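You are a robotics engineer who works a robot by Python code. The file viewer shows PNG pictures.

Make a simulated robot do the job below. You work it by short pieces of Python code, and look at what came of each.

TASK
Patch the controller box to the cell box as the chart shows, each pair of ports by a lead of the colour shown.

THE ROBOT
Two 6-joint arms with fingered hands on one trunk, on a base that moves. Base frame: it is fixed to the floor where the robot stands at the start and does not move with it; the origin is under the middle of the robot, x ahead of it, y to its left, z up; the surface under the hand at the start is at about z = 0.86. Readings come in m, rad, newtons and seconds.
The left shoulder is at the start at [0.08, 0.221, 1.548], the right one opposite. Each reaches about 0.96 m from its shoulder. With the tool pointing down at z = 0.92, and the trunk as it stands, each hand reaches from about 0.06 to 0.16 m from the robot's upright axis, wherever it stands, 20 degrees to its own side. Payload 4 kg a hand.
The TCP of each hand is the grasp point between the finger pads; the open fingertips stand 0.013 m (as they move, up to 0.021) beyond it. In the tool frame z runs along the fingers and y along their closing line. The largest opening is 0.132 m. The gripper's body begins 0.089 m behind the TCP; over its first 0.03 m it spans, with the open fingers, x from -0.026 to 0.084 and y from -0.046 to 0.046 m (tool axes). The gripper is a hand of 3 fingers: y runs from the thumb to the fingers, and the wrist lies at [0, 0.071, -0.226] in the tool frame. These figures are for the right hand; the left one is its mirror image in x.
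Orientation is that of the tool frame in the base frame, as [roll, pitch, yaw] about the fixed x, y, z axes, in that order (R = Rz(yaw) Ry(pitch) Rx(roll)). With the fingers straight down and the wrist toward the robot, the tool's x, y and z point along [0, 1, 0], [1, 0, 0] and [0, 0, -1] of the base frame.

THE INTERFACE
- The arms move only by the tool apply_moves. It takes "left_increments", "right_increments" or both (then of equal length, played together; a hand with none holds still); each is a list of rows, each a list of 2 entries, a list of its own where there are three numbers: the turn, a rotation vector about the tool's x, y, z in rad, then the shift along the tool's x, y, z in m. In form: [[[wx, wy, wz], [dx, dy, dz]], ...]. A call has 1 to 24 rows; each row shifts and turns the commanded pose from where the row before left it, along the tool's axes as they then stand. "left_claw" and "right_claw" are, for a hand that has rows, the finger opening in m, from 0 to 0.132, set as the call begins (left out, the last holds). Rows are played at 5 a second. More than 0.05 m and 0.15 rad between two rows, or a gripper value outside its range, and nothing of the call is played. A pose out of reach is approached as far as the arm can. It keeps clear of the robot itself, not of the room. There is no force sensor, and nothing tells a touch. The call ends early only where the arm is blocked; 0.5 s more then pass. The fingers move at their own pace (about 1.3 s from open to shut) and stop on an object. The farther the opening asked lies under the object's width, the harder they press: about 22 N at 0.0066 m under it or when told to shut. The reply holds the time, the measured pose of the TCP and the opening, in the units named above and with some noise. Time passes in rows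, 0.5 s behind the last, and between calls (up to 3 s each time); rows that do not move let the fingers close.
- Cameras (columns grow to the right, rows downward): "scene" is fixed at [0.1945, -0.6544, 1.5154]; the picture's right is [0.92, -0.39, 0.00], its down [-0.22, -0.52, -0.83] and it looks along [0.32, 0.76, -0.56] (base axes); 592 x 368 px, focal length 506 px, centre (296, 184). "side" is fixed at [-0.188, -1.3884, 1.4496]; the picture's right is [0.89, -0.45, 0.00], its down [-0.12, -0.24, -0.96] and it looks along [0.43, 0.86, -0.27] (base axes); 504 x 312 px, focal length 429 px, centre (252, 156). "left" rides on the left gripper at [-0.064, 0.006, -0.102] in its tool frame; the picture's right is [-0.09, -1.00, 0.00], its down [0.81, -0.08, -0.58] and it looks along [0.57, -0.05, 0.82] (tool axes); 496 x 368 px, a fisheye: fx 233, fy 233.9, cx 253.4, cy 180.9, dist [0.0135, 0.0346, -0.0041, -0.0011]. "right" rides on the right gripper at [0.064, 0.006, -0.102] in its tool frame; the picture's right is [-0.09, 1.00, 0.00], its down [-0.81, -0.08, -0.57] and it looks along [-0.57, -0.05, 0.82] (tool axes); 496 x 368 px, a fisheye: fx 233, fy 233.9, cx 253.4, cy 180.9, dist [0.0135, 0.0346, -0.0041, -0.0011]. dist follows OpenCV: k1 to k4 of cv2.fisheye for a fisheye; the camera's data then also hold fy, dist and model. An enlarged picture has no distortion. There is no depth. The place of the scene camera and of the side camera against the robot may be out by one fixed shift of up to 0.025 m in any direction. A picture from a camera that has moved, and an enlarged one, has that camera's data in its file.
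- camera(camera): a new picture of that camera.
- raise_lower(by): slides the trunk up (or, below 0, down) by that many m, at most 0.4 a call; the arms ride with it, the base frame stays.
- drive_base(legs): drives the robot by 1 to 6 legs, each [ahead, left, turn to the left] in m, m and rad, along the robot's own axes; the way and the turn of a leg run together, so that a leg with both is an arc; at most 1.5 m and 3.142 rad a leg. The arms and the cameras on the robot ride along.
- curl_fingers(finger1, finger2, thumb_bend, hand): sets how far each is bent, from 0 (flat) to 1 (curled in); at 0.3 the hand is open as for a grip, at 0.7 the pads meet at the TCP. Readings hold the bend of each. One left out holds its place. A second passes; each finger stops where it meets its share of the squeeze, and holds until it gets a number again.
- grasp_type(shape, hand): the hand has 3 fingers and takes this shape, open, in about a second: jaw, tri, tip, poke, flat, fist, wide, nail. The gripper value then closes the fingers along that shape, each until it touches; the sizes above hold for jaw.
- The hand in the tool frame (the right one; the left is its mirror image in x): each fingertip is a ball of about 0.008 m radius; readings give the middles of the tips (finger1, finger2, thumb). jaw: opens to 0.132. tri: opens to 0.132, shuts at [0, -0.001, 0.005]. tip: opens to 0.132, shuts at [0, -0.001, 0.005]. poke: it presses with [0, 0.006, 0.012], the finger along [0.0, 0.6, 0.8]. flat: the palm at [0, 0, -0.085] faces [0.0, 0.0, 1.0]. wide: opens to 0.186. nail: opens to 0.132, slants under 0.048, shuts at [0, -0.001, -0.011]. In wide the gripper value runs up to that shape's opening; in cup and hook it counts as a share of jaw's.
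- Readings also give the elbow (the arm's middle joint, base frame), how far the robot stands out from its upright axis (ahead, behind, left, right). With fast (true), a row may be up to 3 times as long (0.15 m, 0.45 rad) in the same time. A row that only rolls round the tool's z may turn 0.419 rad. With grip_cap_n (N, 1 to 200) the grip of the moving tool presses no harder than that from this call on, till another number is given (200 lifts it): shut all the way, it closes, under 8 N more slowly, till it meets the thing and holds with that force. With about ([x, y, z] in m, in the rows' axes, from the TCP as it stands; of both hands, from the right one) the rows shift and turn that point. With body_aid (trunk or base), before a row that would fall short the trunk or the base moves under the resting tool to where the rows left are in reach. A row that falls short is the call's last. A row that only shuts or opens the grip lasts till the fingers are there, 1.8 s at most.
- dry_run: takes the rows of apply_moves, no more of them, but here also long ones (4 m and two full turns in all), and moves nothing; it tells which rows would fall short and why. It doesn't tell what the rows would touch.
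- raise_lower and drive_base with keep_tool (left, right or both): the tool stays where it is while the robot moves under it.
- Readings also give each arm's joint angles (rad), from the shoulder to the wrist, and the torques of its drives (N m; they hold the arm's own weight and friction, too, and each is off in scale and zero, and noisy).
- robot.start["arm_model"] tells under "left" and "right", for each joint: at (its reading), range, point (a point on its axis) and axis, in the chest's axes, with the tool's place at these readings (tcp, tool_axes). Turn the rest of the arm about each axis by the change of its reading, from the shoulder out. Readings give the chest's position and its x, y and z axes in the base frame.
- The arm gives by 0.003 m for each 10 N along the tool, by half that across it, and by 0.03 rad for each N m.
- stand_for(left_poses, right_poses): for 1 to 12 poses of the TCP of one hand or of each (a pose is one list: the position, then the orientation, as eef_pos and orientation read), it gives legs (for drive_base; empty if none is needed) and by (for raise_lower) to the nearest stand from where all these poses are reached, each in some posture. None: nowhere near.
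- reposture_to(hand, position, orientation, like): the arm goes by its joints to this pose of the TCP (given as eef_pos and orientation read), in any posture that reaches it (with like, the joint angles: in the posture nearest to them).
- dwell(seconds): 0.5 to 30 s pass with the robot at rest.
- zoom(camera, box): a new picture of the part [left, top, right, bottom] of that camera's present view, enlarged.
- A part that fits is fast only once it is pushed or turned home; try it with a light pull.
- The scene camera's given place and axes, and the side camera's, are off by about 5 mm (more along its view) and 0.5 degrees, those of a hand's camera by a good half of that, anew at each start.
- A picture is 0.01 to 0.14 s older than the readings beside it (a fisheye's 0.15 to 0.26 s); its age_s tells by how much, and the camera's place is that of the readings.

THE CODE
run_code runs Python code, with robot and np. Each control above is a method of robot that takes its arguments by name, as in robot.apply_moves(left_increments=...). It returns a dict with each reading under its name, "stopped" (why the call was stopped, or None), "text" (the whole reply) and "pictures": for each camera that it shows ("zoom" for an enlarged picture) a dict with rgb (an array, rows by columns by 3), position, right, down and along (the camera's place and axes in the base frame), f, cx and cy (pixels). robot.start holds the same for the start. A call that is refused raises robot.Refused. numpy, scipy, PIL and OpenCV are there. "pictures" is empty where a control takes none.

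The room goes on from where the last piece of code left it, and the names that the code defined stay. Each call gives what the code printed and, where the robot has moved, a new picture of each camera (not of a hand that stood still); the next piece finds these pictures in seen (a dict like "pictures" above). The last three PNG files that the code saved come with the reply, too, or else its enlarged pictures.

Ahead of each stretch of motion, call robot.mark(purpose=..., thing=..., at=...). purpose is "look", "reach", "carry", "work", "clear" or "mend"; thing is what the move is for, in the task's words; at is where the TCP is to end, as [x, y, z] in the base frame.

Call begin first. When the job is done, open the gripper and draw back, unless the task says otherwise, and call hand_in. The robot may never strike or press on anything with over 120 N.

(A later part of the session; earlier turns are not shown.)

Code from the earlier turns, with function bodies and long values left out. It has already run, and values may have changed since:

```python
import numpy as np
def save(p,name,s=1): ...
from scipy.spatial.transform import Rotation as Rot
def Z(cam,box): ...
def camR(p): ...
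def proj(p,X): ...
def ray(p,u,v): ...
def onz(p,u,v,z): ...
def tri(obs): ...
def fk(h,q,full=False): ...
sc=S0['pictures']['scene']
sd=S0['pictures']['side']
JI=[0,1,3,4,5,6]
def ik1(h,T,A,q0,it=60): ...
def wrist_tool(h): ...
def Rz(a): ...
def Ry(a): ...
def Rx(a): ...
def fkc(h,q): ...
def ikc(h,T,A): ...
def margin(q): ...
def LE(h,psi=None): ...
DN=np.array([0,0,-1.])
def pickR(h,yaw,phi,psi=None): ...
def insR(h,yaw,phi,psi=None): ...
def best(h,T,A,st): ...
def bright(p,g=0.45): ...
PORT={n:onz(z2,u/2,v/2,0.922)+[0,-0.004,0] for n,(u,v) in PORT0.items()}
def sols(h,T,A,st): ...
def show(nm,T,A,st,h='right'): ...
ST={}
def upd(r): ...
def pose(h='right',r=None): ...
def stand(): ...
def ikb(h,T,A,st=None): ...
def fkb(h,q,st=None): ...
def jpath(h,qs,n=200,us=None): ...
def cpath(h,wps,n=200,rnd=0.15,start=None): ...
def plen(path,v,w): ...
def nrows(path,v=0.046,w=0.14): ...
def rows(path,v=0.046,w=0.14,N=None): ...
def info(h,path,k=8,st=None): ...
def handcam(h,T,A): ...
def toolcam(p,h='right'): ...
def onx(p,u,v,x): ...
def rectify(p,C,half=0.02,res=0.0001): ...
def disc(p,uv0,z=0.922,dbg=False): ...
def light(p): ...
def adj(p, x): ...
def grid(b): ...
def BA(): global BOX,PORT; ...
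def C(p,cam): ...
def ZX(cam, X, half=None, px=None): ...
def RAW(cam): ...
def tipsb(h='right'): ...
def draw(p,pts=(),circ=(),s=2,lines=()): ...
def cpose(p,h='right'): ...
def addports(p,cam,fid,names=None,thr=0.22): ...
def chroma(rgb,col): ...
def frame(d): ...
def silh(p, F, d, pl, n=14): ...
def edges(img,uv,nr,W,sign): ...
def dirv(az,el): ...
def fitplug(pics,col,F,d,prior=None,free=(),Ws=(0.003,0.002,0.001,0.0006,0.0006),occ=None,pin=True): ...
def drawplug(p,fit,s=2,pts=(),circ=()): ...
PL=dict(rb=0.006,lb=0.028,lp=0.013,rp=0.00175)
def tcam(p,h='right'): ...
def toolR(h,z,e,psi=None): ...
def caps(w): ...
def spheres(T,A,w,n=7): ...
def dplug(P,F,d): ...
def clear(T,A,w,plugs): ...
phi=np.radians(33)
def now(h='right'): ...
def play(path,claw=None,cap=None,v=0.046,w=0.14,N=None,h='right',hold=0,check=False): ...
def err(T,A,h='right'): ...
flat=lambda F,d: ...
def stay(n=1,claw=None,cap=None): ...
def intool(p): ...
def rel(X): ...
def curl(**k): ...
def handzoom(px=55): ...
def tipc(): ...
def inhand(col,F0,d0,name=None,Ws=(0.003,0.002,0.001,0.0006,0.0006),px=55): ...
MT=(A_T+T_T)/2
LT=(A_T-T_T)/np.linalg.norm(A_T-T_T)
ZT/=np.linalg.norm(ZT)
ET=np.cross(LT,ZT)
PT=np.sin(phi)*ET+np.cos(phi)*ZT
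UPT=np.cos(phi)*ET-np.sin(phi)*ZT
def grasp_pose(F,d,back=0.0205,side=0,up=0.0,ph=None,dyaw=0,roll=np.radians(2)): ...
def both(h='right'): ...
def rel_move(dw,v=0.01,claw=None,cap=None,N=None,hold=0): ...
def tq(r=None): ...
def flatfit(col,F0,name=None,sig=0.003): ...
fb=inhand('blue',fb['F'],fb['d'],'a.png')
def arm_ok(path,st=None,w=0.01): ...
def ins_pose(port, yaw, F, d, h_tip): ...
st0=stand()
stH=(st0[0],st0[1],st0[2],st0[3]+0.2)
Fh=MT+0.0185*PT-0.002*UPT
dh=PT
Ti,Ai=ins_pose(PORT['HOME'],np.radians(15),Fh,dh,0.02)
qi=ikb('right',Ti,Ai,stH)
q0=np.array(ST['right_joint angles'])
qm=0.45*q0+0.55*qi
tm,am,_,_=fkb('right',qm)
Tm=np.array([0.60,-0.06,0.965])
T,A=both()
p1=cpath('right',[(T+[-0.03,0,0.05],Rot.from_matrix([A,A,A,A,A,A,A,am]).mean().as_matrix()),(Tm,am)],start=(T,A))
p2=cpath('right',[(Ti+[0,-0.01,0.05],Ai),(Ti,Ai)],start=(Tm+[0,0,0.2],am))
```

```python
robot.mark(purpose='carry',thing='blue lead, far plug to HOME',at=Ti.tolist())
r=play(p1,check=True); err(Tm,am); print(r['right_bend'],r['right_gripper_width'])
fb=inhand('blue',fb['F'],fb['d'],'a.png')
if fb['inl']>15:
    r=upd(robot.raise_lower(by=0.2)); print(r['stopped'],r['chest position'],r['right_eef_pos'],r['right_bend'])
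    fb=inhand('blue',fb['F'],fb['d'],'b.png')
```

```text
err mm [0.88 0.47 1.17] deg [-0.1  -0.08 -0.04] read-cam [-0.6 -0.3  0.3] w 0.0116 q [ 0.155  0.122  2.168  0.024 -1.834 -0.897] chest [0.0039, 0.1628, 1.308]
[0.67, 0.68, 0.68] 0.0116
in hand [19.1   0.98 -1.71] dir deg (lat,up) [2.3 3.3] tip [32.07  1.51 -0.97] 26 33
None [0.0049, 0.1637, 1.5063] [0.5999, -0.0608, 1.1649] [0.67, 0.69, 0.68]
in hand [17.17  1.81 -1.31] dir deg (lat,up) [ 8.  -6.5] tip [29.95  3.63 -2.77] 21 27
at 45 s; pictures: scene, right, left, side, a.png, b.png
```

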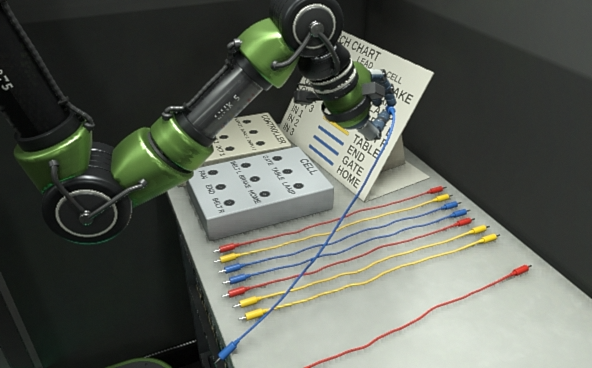

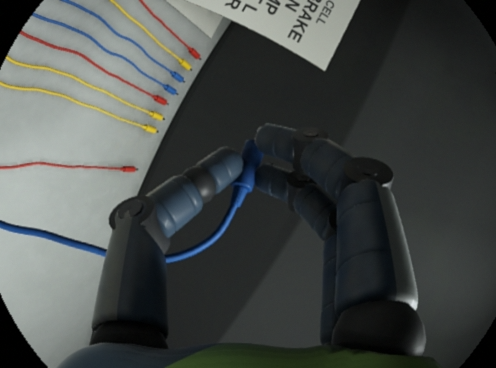

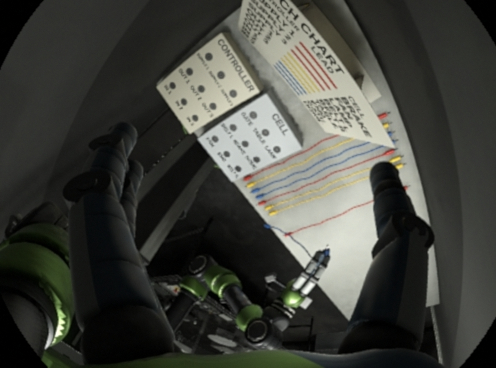

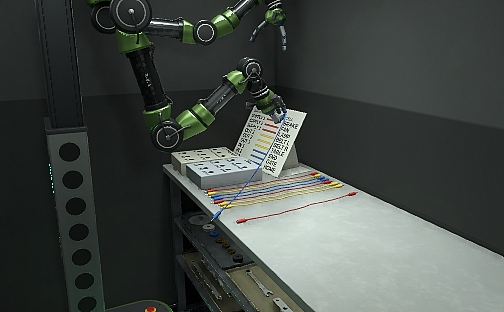

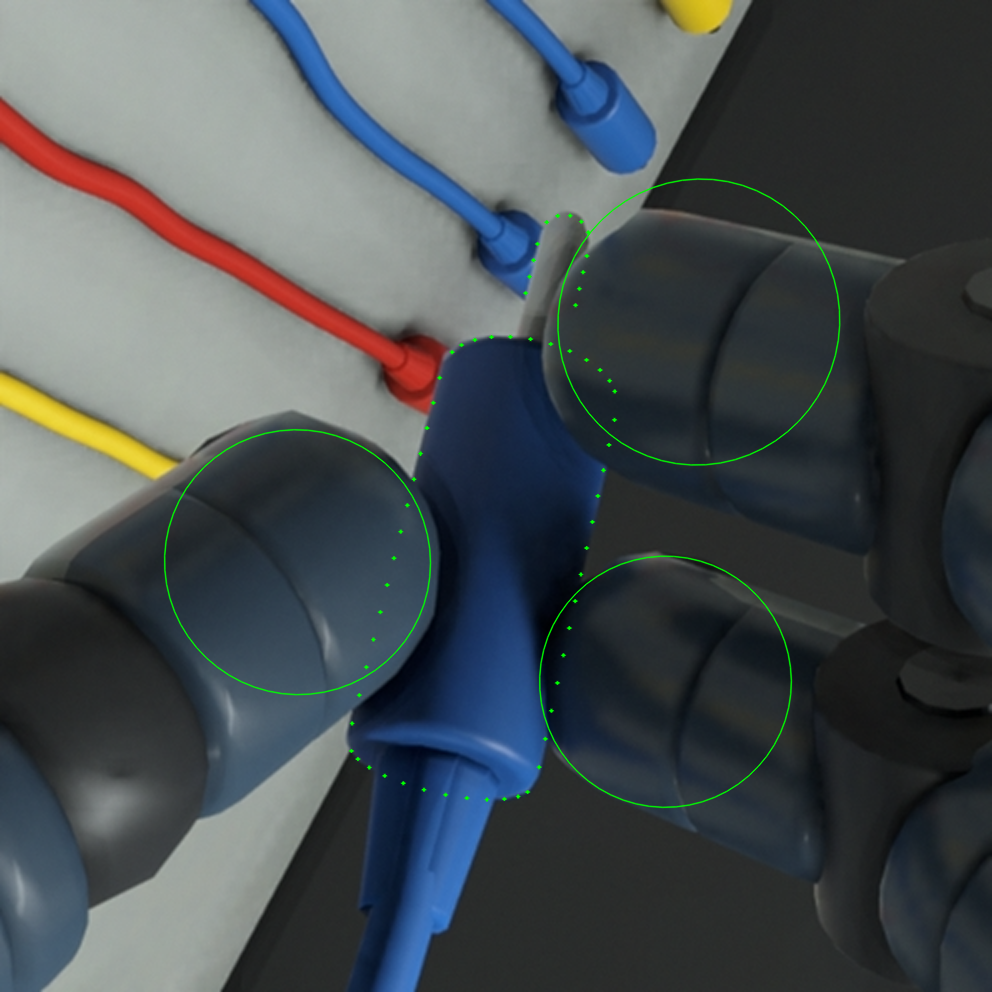

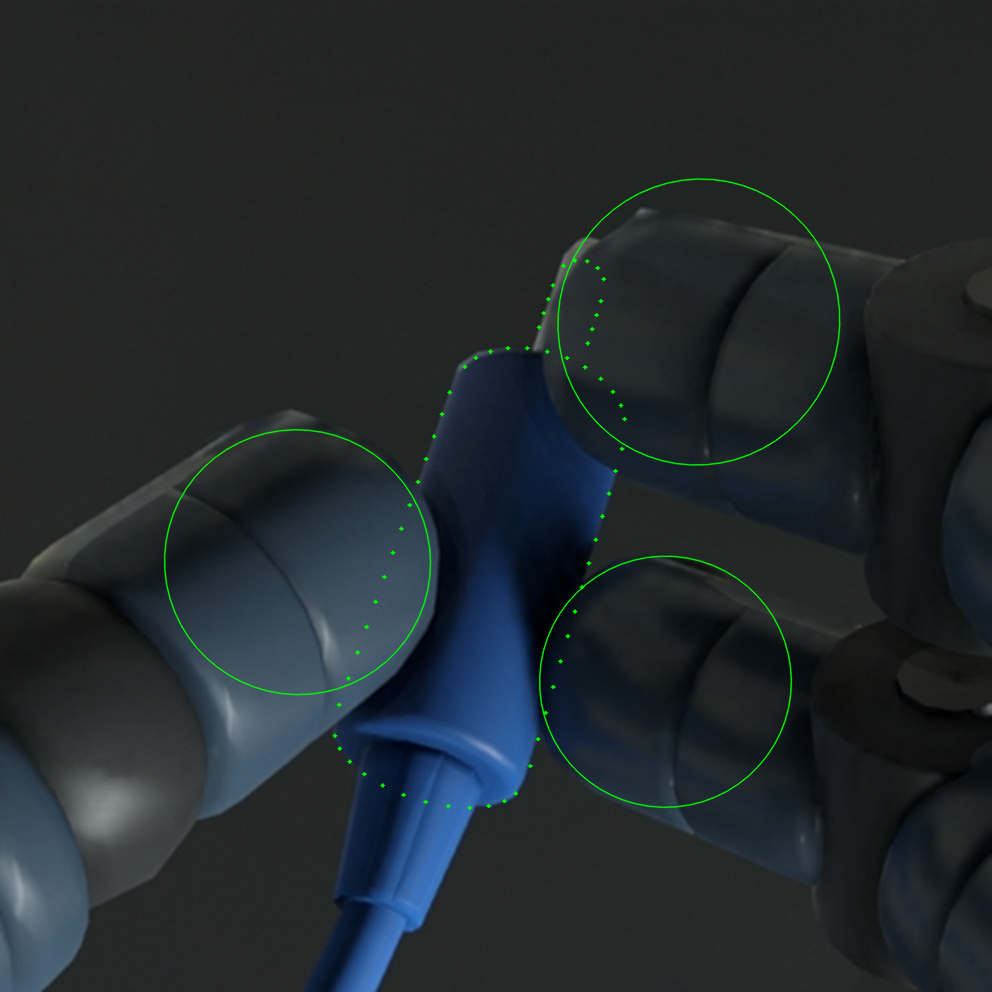

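```python
a=Z('scene',[180,305,280,368]); b=Z('side',[180,185,264,237]); c=Z('left',[235,195,335,275])
save(bright(a,0.7),'a.png',1.5);save(bright(b,0.7),'b.png',2);save(bright(c,0.7),'c.png',1.5)
print(tri([(C(sc,'scene'),228,353),(C(sd,'side'),217,215)]))
fb=inhand('blue',fb['F'],fb['d'])
```

```text
(array([ 0.2969, -0.1695,  0.8719]), [np.float64(0.0001934302546263847), np.float64(0.000193430254626286)])
in hand [12.1  -0.56  3.16] dir deg (lat,up) [ 12.3 -22.8] tip [23.7   2.23 -2.01] 15 31
at 49 s; pictures: a.png, b.png, c.png
```

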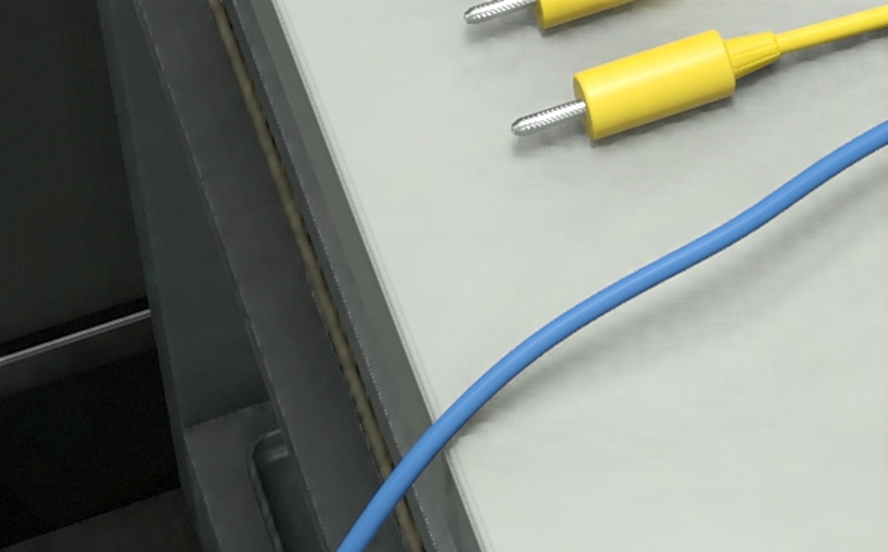

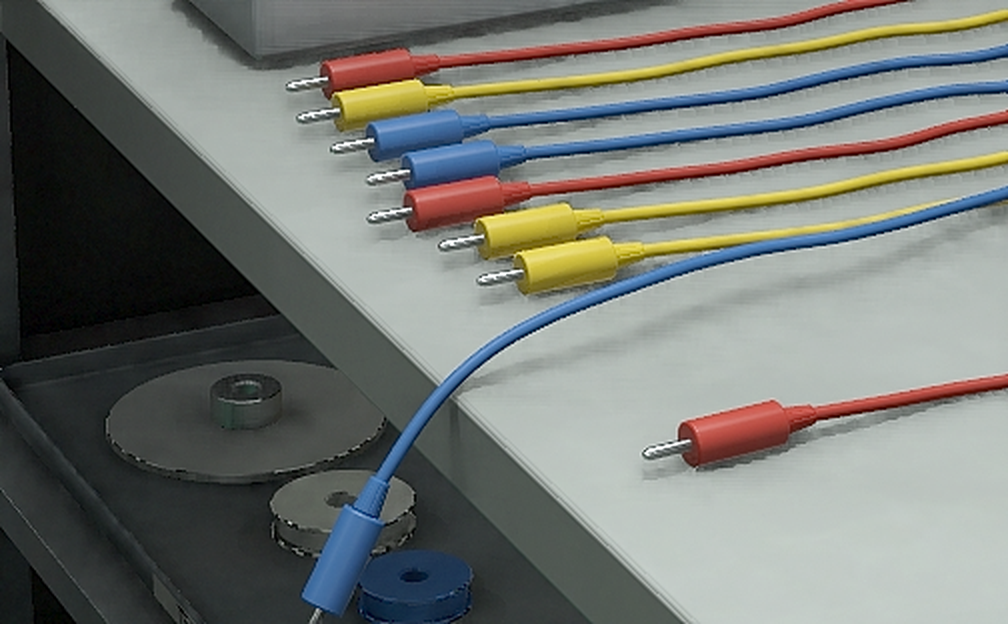

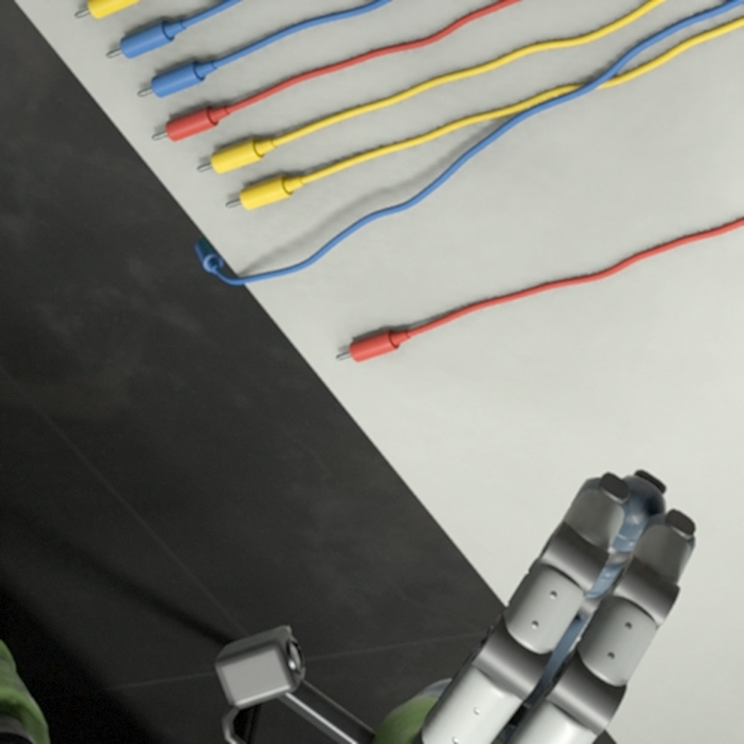

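```python
a=Z('scene',[200,150,560,368]); c=Z('left',[230,100,420,290]); b=Z('side',[180,140,380,250])
save(a,'a.png',2);save(bright(b,0.8),'b.png',2);save(bright(c,0.8),'c.png',2)
```

```text
at 49 s; pictures: a.png, b.png, c.png
```

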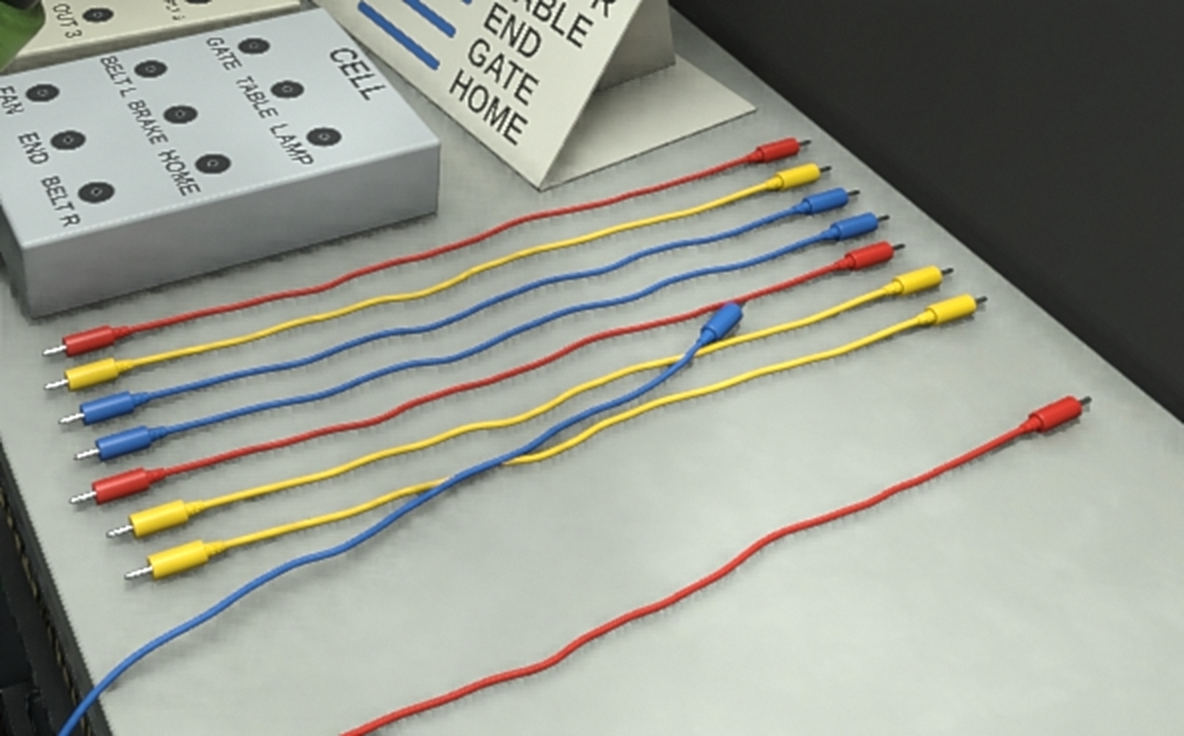

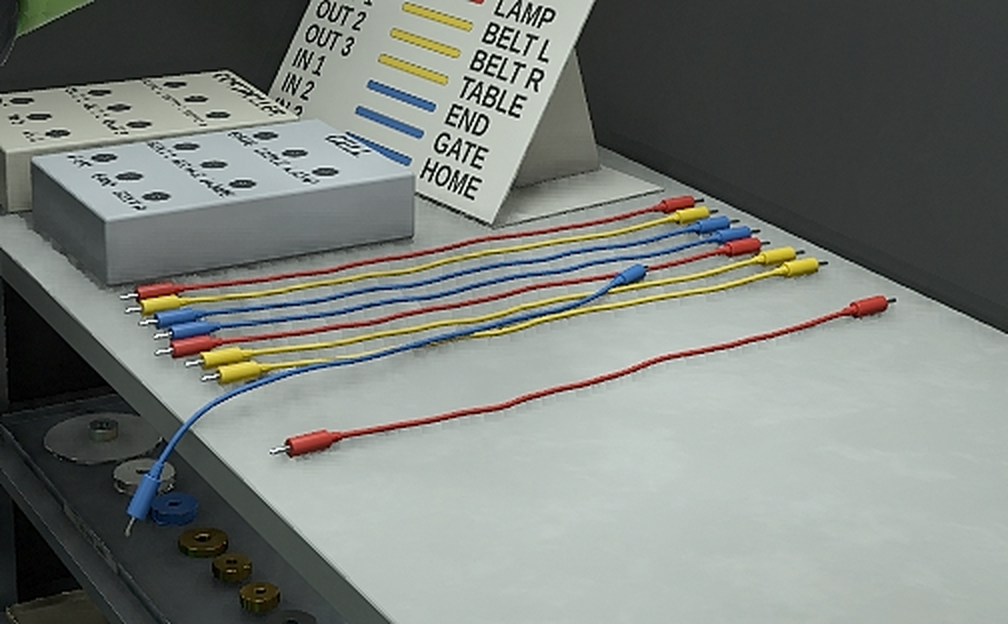

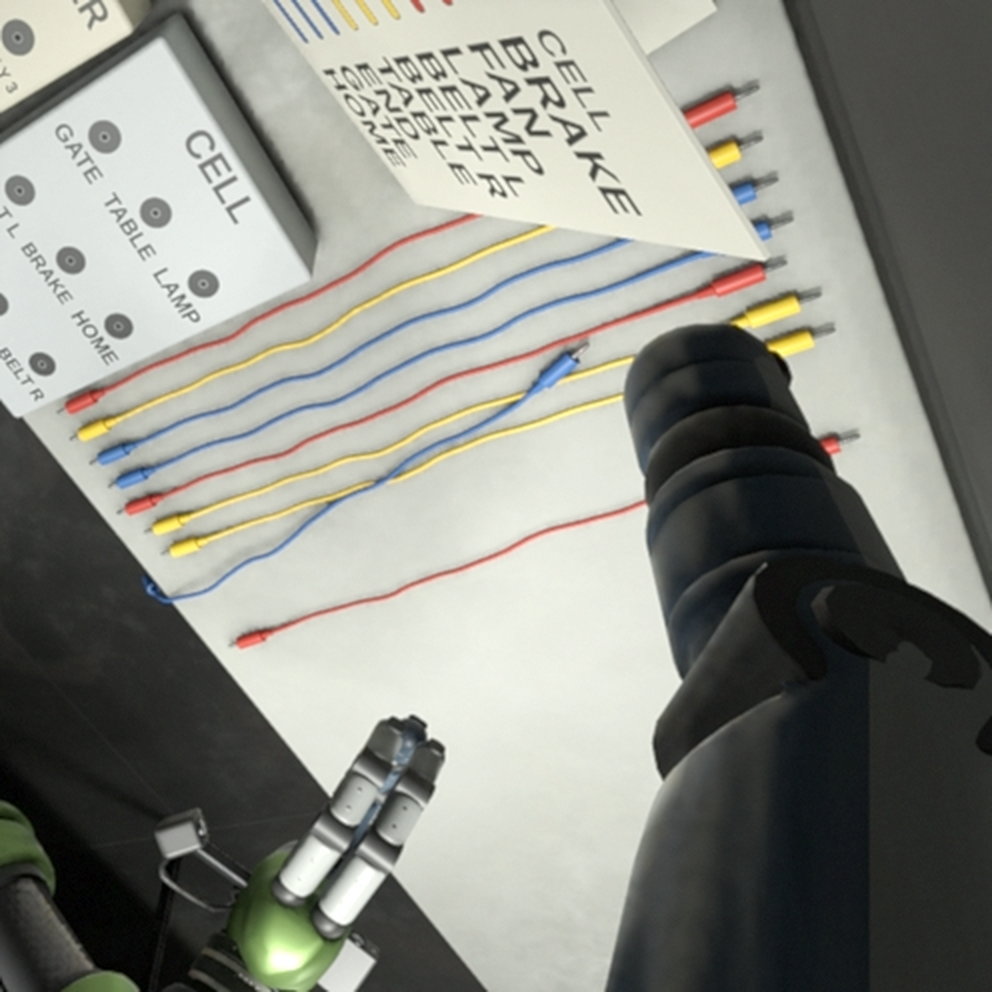

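```python
X=onz(C(a,'scene'),722/2,322/2,0.868); print(X)
ps=C(ZX('scene',X),'scene'); pl_=C(ZX('left',X,px=40),'left'); pd=C(ZX('side',X),'side')
d0=dirv(np.radians(30),0)
for nm,pp in (('scene',[ps]),('left',[pl_]),('side',[pd])):
    ft=fitplug(pp,'blue',X+0.014*d0,d0,prior=lambda F,d:[(F[2]-0.867)/1e-4,d[2]/0.1],Ws=(0.006,0.004,0.003,0.002,0.001,0.0006)); print(nm,ft['F'],ft['d'],ft['inl'],ft['n'])
    save(drawplug(pp[0],ft),{'scene':'a.png','left':'b.png','side':'c.png'}[nm])
print(ST['right_bend'],ST['right_fingertips'])
```

```text
[ 0.71   -0.0667  0.868 ]
scene [ 0.7231 -0.0604  0.867 ] [0.9082 0.4185 0.0039] 58 68
left [ 0.7171 -0.0607  0.867 ] [0.755  0.5429 0.3677] 51 68
side [ 0.7226 -0.0615  0.867 ] [ 0.9097  0.415  -0.0136] 49 67
[0.67, 0.69, 0.68] [[0.0126, 0.014, 0.0053], [-0.0115, 0.0108, 0.0046], [0.0, -0.0109, 0.0036]]
at 49 s; pictures: a.png, b.png, c.png
```

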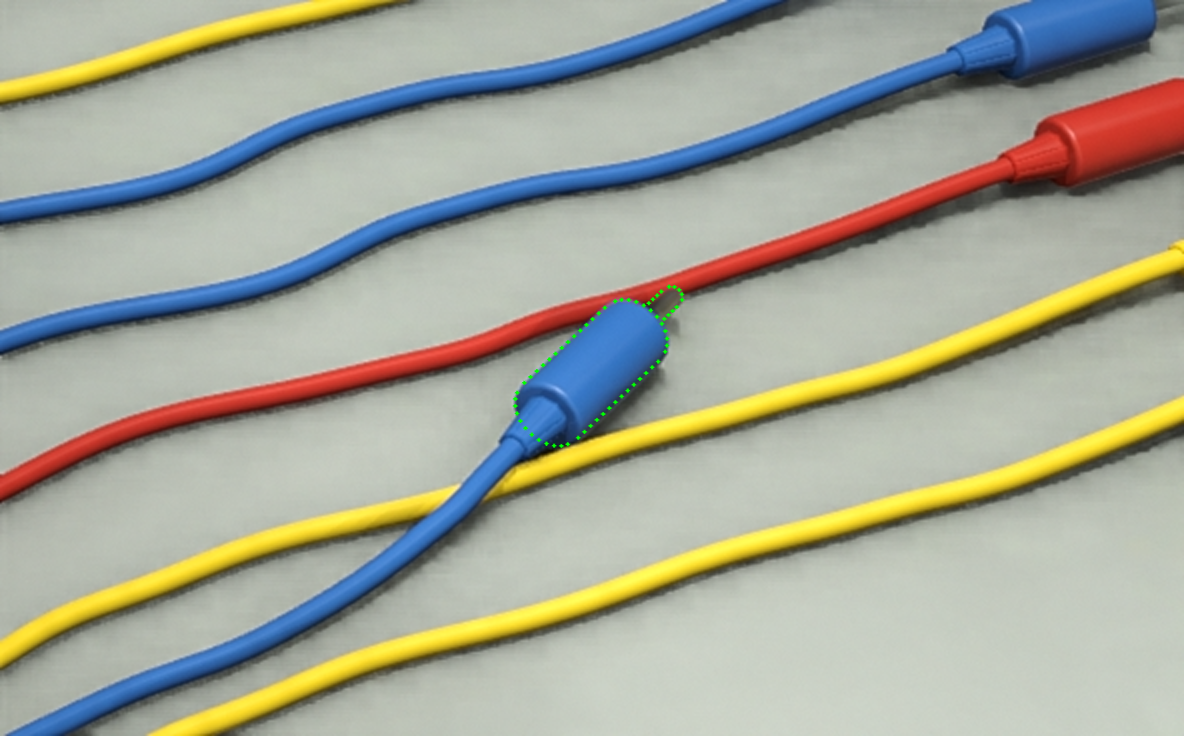

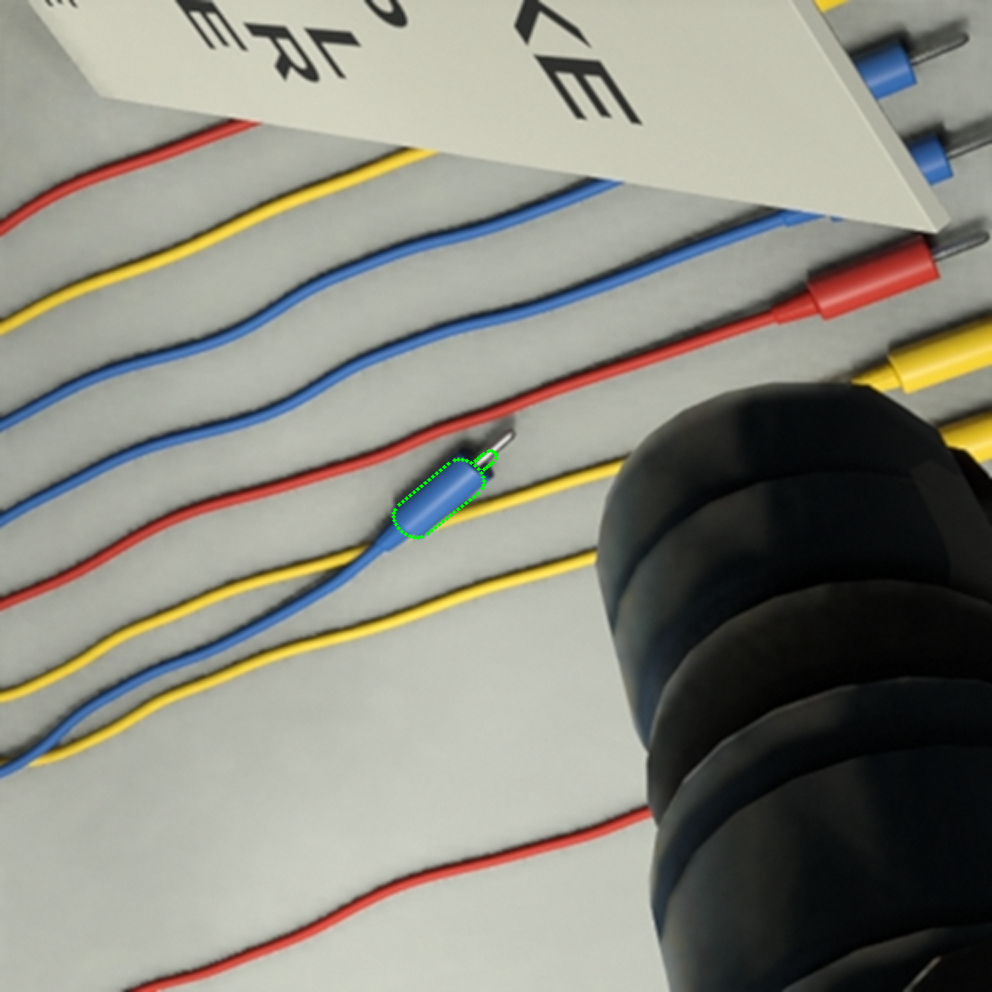

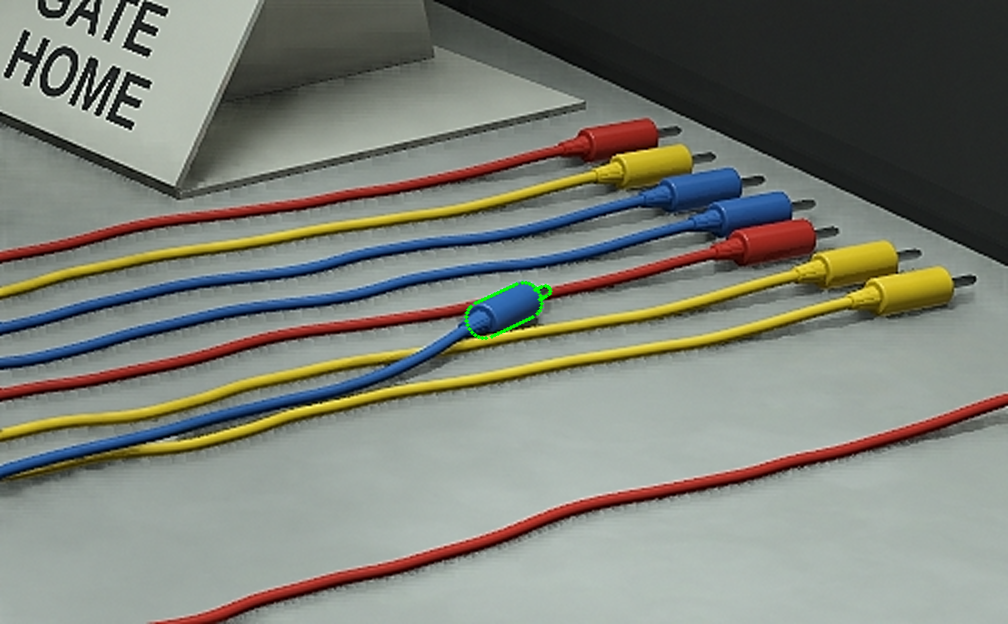

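```python
bs=C(b,'side'); cl=C(c,'left')
Xr,e1=tri([(bs,153/2,478/2),(cl,153/2,592/2)]); Xt,e2=tri([(bs,128/2,532/2),(cl,146/2,578/2)]); print(Xr,e1,Xt,e2,np.linalg.norm(Xr-Xt))
pd=C(ZX('side',Xr),'side'); pl_=C(ZX('left',Xr,px=36),'left')
d0=(Xt-Xr)/np.linalg.norm(Xt-Xr)
ft=fitplug([pd,pl_],'blue',Xr+0.028*d0,d0,Ws=(0.004,0.003,0.002,0.001,0.0006)); print(ft['F'],ft['d'],ft['inl'],ft['n'])
save(drawplug(pd,ft),'a.png'); pl2=dict(pl_); pl2['rgb']=bright(pl_,0.6); save(drawplug(pl2,ft),'b.png')
HP=ft
def pinchR(d,Lw,ph):
    # tool axes that put the plug axis d at angle ph to the fingers, pinch line along Lw (thumb to finger)
    Lw=np.array(Lw,float); Lw=Lw-d*(Lw@d); Lw/=np.linalg.norm(Lw); up=np.cross(Lw,d)
    return toolR('right',np.cos(ph)*d-np.sin(ph)*up,np.sin(ph)*d+np.cos(ph)*up)
print(np.abs(pinchR(np.array([1.,0,0]),[0,-1,0],phi)-pickR('right',0,phi)).max())
for ph in (20,25,30):
    A=pinchR(ft['d'],[0,1,0],np.radians(ph)); T=ft['F']-0.0205*ft['d']-A@MT; q=ikb('right',T,A); print(ph,T,A[:,2],q,margin(q))
for ph in (22,27,33):
  for y in (0.07,-0.05,-0.2):
    print(ph,y,[ (zc,round(float(best('right',[0.365,y,0.868],pickR('right',np.pi,np.radians(ph)),(0.005,by,0,zc))[0]),2)) for by in (0.16,0.2) for zc in (1.45,1.48,1.5)])
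```

```text
[ 0.2692 -0.1726  0.8331] [np.float64(0.0018087291511812936), np.float64(0.0018087291511812132)] [ 0.2488 -0.1772  0.8011] [np.float64(0.002140621005487587), np.float64(0.0021406210054874743)] 0.0382021904366037
[ 0.2541 -0.1797  0.8116] [-0.5772 -0.1627 -0.8002] 70 111
0.0
20 [ 0.2619 -0.1782  0.8342] [-0.2687 -0.1115 -0.9567] [ 0.1633 -0.4198  0.      1.8174 -0.7271 -1.2309 -2.1503] 0.7321197424400981
25 [ 0.2614 -0.1783  0.8338] [-0.1842 -0.1061 -0.9772] [ 0.1892 -0.4715  0.      1.8546 -0.7252 -1.1305 -2.1131] 0.6803753888089801
30 [ 0.2609 -0.1784  0.8333] [-0.0982 -0.0995 -0.9902] [ 0.2224 -0.5214  0.      1.8824 -0.7268 -1.0197 -2.0757] 0.6305510341899044
22 0.07 [(1.45, -0.12), (1.48, -9.0), (1.5, -9.0), (1.45, -0.13), (1.48, 0.02), (1.5, -9.0)]
22 -0.05 [(1.45, -0.1), (1.48, 0.02), (1.5, 0.13), (1.45, -0.06), (1.48, 0.05), (1.5, 0.15)]
22 -0.2 [(1.45, 0.09), (1.48, 0.19), (1.5, 0.08), (1.45, 0.16), (1.48, 0.24), (1.5, -9.0)]
27 0.07 [(1.45, -0.15), (1.48, -0.02), (1.5, 0.09), (1.45, -0.15), (1.48, -0.03), (1.5, 0.06)]
27 -0.05 [(1.45, -0.1), (1.48, -0.0), (1.5, 0.08), (1.45, -0.06), (1.48, 0.03), (1.5, 0.11)]
27 -0.2 [(1.45, 0.09), (1.48, 0.18), (1.5, 0.25), (1.45, 0.16), (1.48, 0.25), (1.5, 0.31)]
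33 0.07 [(1.45, -0.16), (1.48, -0.06), (1.5, 0.02), (1.45, -0.15), (1.48, -0.05), (1.5, 0.02)]
33 -0.05 [(1.45, -0.09), (1.48, -0.0), (1.5, 0.06), (1.45, -0.04), (1.48, 0.04), (1.5, 0.1)]
33 -0.2 [(1.45, 0.11), (1.48, 0.19), (1.5, 0.25), (1.45, 0.18), (1.48, 0.25), (1.5, 0.31)]
at 49 s; pictures: a.png, b.png
```

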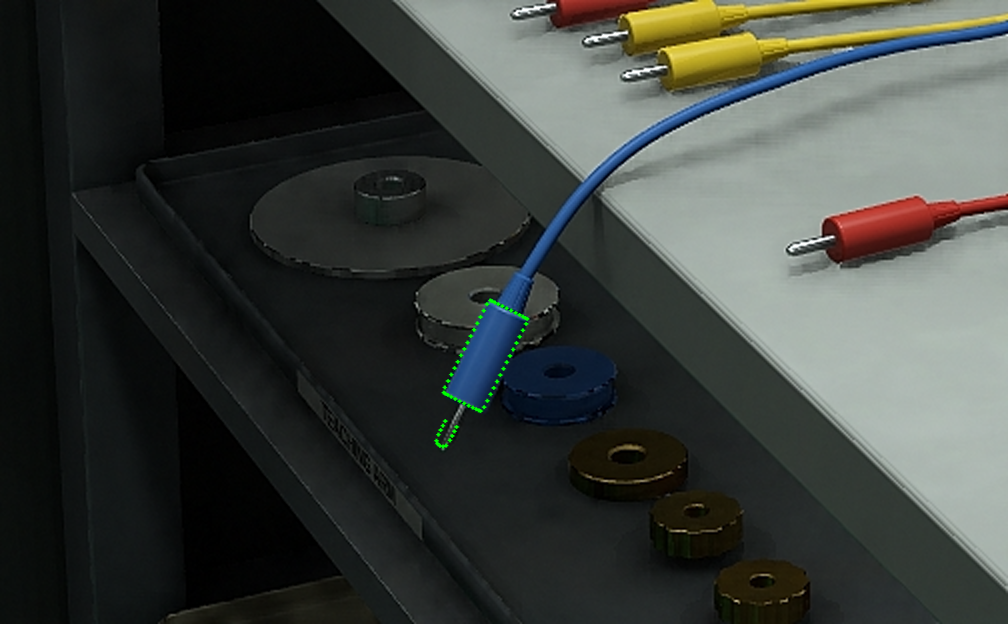

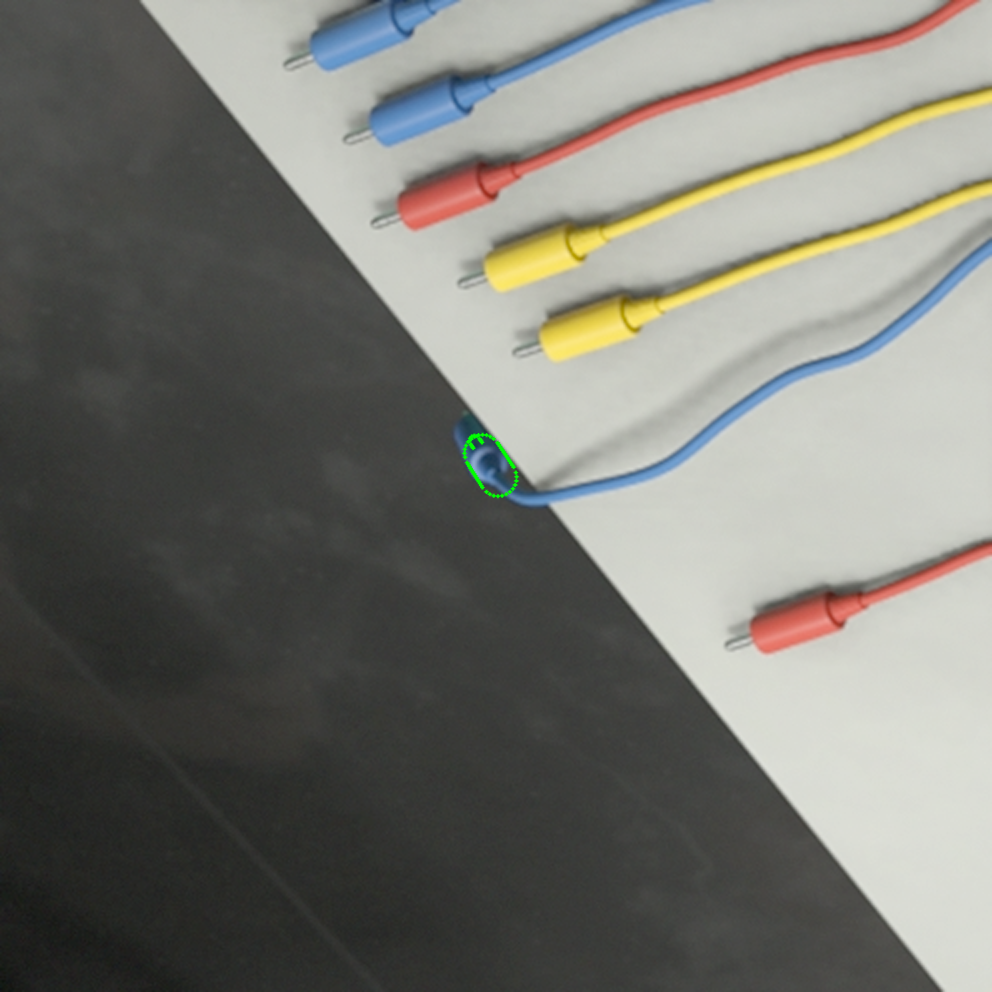

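```python
phi=np.radians(25); PT=np.sin(phi)*ET+np.cos(phi)*ZT; UPT=np.cos(phi)*ET-np.sin(phi)*ZT
dH=np.array([-0.55,-0.06,-0.83]); dH/=np.linalg.norm(dH); FH=np.array([0.255,-0.176,0.811])
Ag=pinchR(dH,[0,1,0],phi); Tg=FH-0.0205*dH-Ag@MT; Tp=Tg+0.03*(Ag@UPT)-0.008*dH
q1=ikb('right',Tp+[0.03,0,0.10],Ag); q2=ikb('right',Tp,Ag); print(q1,q2)
p=jpath('right',[q1,q2]); info('right',p,7); print(nrows(p))
def tableclear(path,w):
    m=9
    for t,a in path[::3]:
        P,R,N=spheres(t,a,w,4); dx=np.maximum(0.297-P[:,0],0); dz=np.maximum(P[:,2]-0.873,0); m=min(m,(np.hypot(dx,dz)-R).min())
    return m
print(tableclear(p,0.035),tableclear([(Tg,Ag)],0.035))
robot.mark(purpose='mend',thing='blue lead, near plug hanging at the edge',at=Tg.tolist())
r=play(p,claw=0.034,cap=200,check=True); err(Tp,Ag)
```

```text
[ 0.2696 -0.4868  0.      2.2447 -0.5591 -1.4031 -2.3535] [ 0.3156 -0.5441  0.      1.9837 -0.6023 -1.1112 -2.211 ]
[ 0.6   -0.061  1.165] z [ 0.76  0.41 -0.5 ] ([0.16, 0.13, 2.16, 0.02, -1.83, -0.9], 0.17, [0.16, -0.07, 1.14], [0.44, -0.11, 1.33])
[ 0.496 -0.074  1.069] z [ 0.45  0.44 -0.78] ([0.18, -0.06, 2.19, -0.16, -1.8, -1.46], 0.21, [0.1, -0.06, 1.13], [0.4, -0.11, 1.28])
[ 0.399 -0.104  1.008] z [ 0.15  0.33 -0.93] ([0.2, -0.22, 2.22, -0.32, -1.72, -1.88], 0.28, [0.04, -0.05, 1.13], [0.36, -0.11, 1.24])
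[ 0.325 -0.136  0.976] z [-0.06  0.18 -0.98] ([0.22, -0.34, 2.23, -0.44, -1.62, -2.17], 0.33, [-0.01, -0.04, 1.14], [0.32, -0.11, 1.21])
[ 0.282 -0.164  0.961] z [-0.15  0.05 -0.99] ([0.25, -0.44, 2.24, -0.53, -1.49, -2.33], 0.33, [-0.04, -0.03, 1.15], [0.29, -0.11, 1.19])
[ 0.266 -0.182  0.943] z [-0.15 -0.03 -0.99] ([0.28, -0.51, 2.21, -0.58, -1.34, -2.34], 0.35, [-0.06, -0.02, 1.16], [0.27, -0.11, 1.17])
[ 0.241 -0.176  0.857] z [-0.15 -0.01 -0.99] ([0.32, -0.54, 1.98, -0.6, -1.11, -2.21], 0.58, [-0.07, -0.01, 1.17], [0.24, -0.11, 1.08])
15
0.025420727564517267 -0.003134592317817566
Traceback (most recent call last):
  File "code45", line 14, in <module>
    r=play(p,claw=0.034,cap=200,check=True); err(Tp,Ag)
  File "code24", line 46, in play
    d=robot.dry_run(**{h+'_increments':c}); assert 'every row is in reach' in d['text'],d['text']
                                                   ^^^^^^^^^^^^^^^^^^^^^^^^^^^^^^^^^^^^
AssertionError: right hand would fall short: row 12, 13, 14, 15 (row 12: the arm would meet the robot's body; short by 0.018 m and 0.07 rad; no clear posture reaches the last pose from here; it does with the base -0.071 m ahead and 0.071 to the left; it does with the tool turned by [-0.227, -0.122, 0.035] rad about the base axes; with body_aid the robot looks for a place from which the rows are in reach)
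right fingertips at the last pose, as now bent (base frame): [[0.22, -0.164, 0.857], [0.248, -0.166, 0.854], [0.244, -0.186, 0.856]]
at 49 s; pictures: scene, right, side
```

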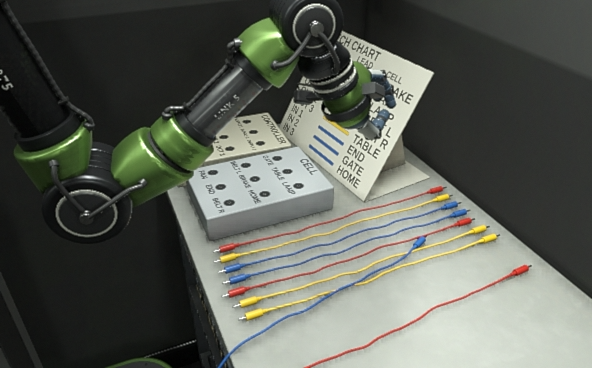

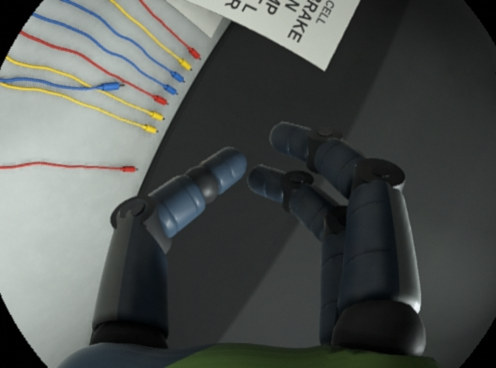

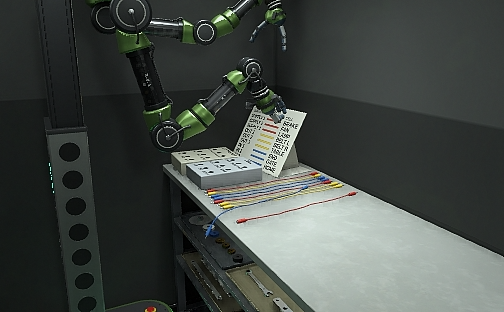

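```python
raw=handzoom(65); pa=intool(raw); Tc,Ac=both()
F0=Ac.T@(FH-Tc); d0=Ac.T@dH
fa=fitplug([pa],'blue',F0,d0,prior=lambda F,d:[(d-d0)@UPT/0.06],Ws=(0.006,0.005,0.004,0.003,0.002,0.001,0.0006))
print(rel(fa['F']),np.degrees([fa['d']@LT,fa['d']@UPT]),fa['inl'],fa['n'],Tc+Ac@fa['F'],Ac@fa['d']); save(drawplug(pa,fa,circ=tipc()),'a.png')
pd=C(ZX('side',FH+[0,0,0.02]),'side'); save(drawplug(pd,dict(F=Tc+Ac@fa['F'],d=Ac@fa['d'],pl=PL),circ=[(Tc+Ac@t,0.008) for t,_ in tipc()]),'b.png')
```

```text
[ -85.57 -496.8    93.  ] [-56.4598   8.4415] 6 6 [ 0.255 -0.176  0.811] [-0.5514 -0.0602 -0.8321]
at 49 s; pictures: a.png, b.png
```

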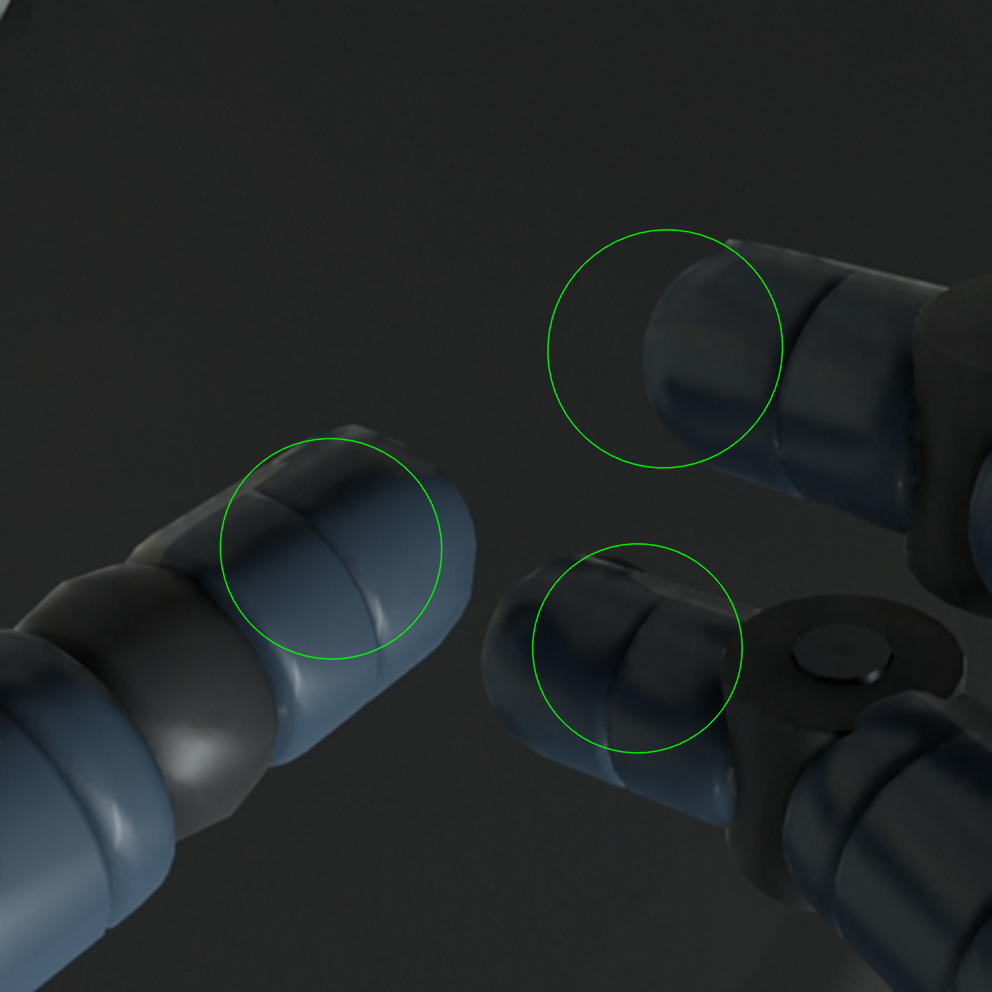

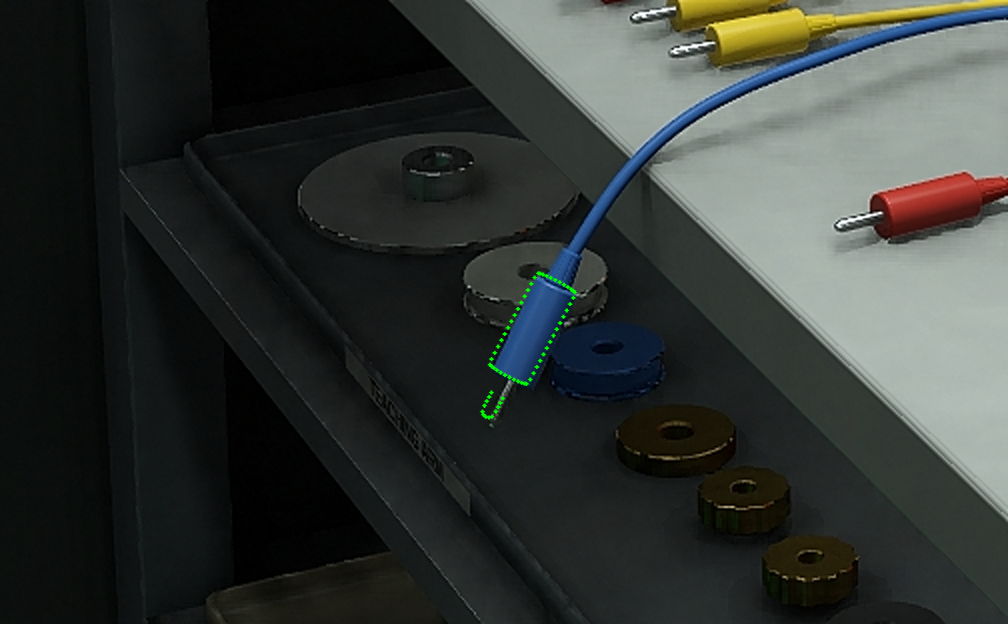

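```python
def tableclear(path,w,top=0.862):
    m=9
    for t,a in path[::3]:
        P,R,N=spheres(t,a,w,6); dx=np.maximum(0.297-P[:,0],0); dz=np.maximum(P[:,2]-top,0); m=min(m,(np.hypot(dx,dz)-R).min())
    return m
def dry(path,h='right'):
    rw=rows(path,N=min(24,nrows(path))); return robot.dry_run(**{h+'_increments':rw})['text'].split('\n')[0][:230]
for ro in (0,15,25,35,45):
    Lw=Rot.from_rotvec(dH*np.radians(ro)).apply([0,1,0])
    for sg in (1,-1):
        Lw=Rot.from_rotvec(sg*dH*np.radians(ro)).apply([0,1,0])
        if Lw[0]>=0: break
    Ag=pinchR(dH,Lw,phi); Tg=FH-0.0205*dH-Ag@MT; Tp=Tg+0.022*(Ag@UPT)-0.012*dH
    q1=ikb('right',Tp+[0.03,0,0.10],Ag); q2=ikb('right',Tp,Ag)
    p=jpath('right',[q1,q2]); print(ro,Lw.round(2),q2[JI].round(2),round(tableclear([(Tg,Ag)],0.026),4),dry(p))
```

```text
0 [0. 1. 0.] [ 0.3  -0.52  1.97 -0.6  -1.13 -2.2 ] 0.003 right hand would fall short: row 12, 13, 14, 15 (row 12: the arm would meet the robot's body; short by 0.007 m and 0.035 rad; no clear posture reaches the last pose from here; it does with the base 0.0 m ahead and 0.1 to the left;
15 [ 0.22  0.97 -0.14] [ 0.08 -0.49  1.92 -0.82 -1.37 -1.8 ] 0.0129 every row is in reach
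25 [ 0.35  0.91 -0.23] [-0.03 -0.45  1.86 -0.89 -1.56 -1.6 ] 0.0111 every row is in reach
35 [ 0.48  0.82 -0.31] [-0.11 -0.4   1.79 -0.94 -1.73 -1.43] 0.0025 every row is in reach
45 [ 0.6   0.71 -0.38] [-0.16 -0.33  1.7  -0.96 -1.89 -1.29] -0.0056 right hand would fall short: row 10 (row 10: joint 5 at its end (1 is at the shoulder); short by 0.034 m and 0.14 rad; another posture of the arm reaches the last pose; with body_aid the robot looks for a place from which the rows
at 49 s; pictures: scene, side
```

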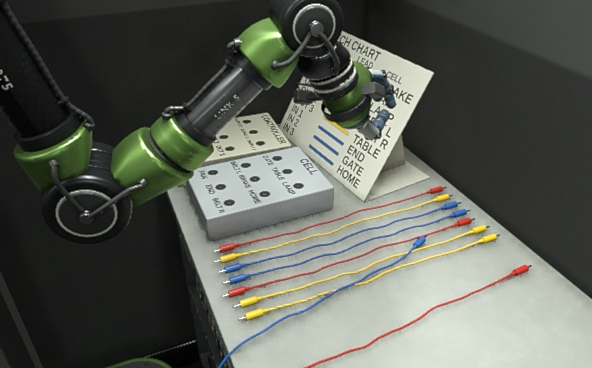

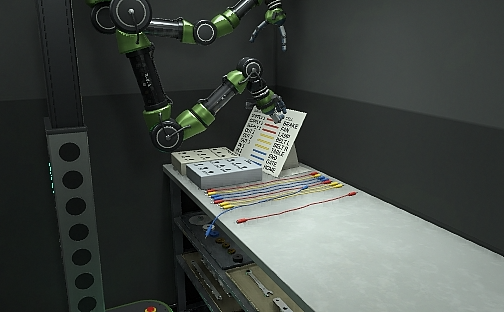

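```python
Lw=np.array([0.29,0.94,-0.185]); Ag=pinchR(dH,Lw,phi); Tg=FH-0.0205*dH-Ag@MT; Tp=Tg+0.022*(Ag@UPT)-0.012*dH
q1=ikb('right',Tp+[0.02,0,0.09],Ag); q2=ikb('right',Tp,Ag); p=jpath('right',[q1,q2]); print(tableclear(p,0.03,0.873),arm_ok(p))
robot.mark(purpose='mend',thing='blue lead, near plug hanging at the edge',at=Tg.tolist())
r=play(p,claw=0.03,cap=200,check=True); err(Tp,Ag); print(r['right_bend'],r['right_shape'])
```

```text
0.02442094522749945 margin 0.17 elbow z 9.00 lowest 0.845 ymax -0.00
err mm [-0.78 -0.96  1.56] deg [-0.09  0.27  0.16] read-cam [-0.9 -0.8  0.3] w 0.0299 q [ 0.028 -0.489  1.908 -0.859 -1.466 -1.702] chest [0.0041, 0.1637, 1.5063]
[0.61, 0.61, 0.61] tip
at 53 s; pictures: scene, right, side
```

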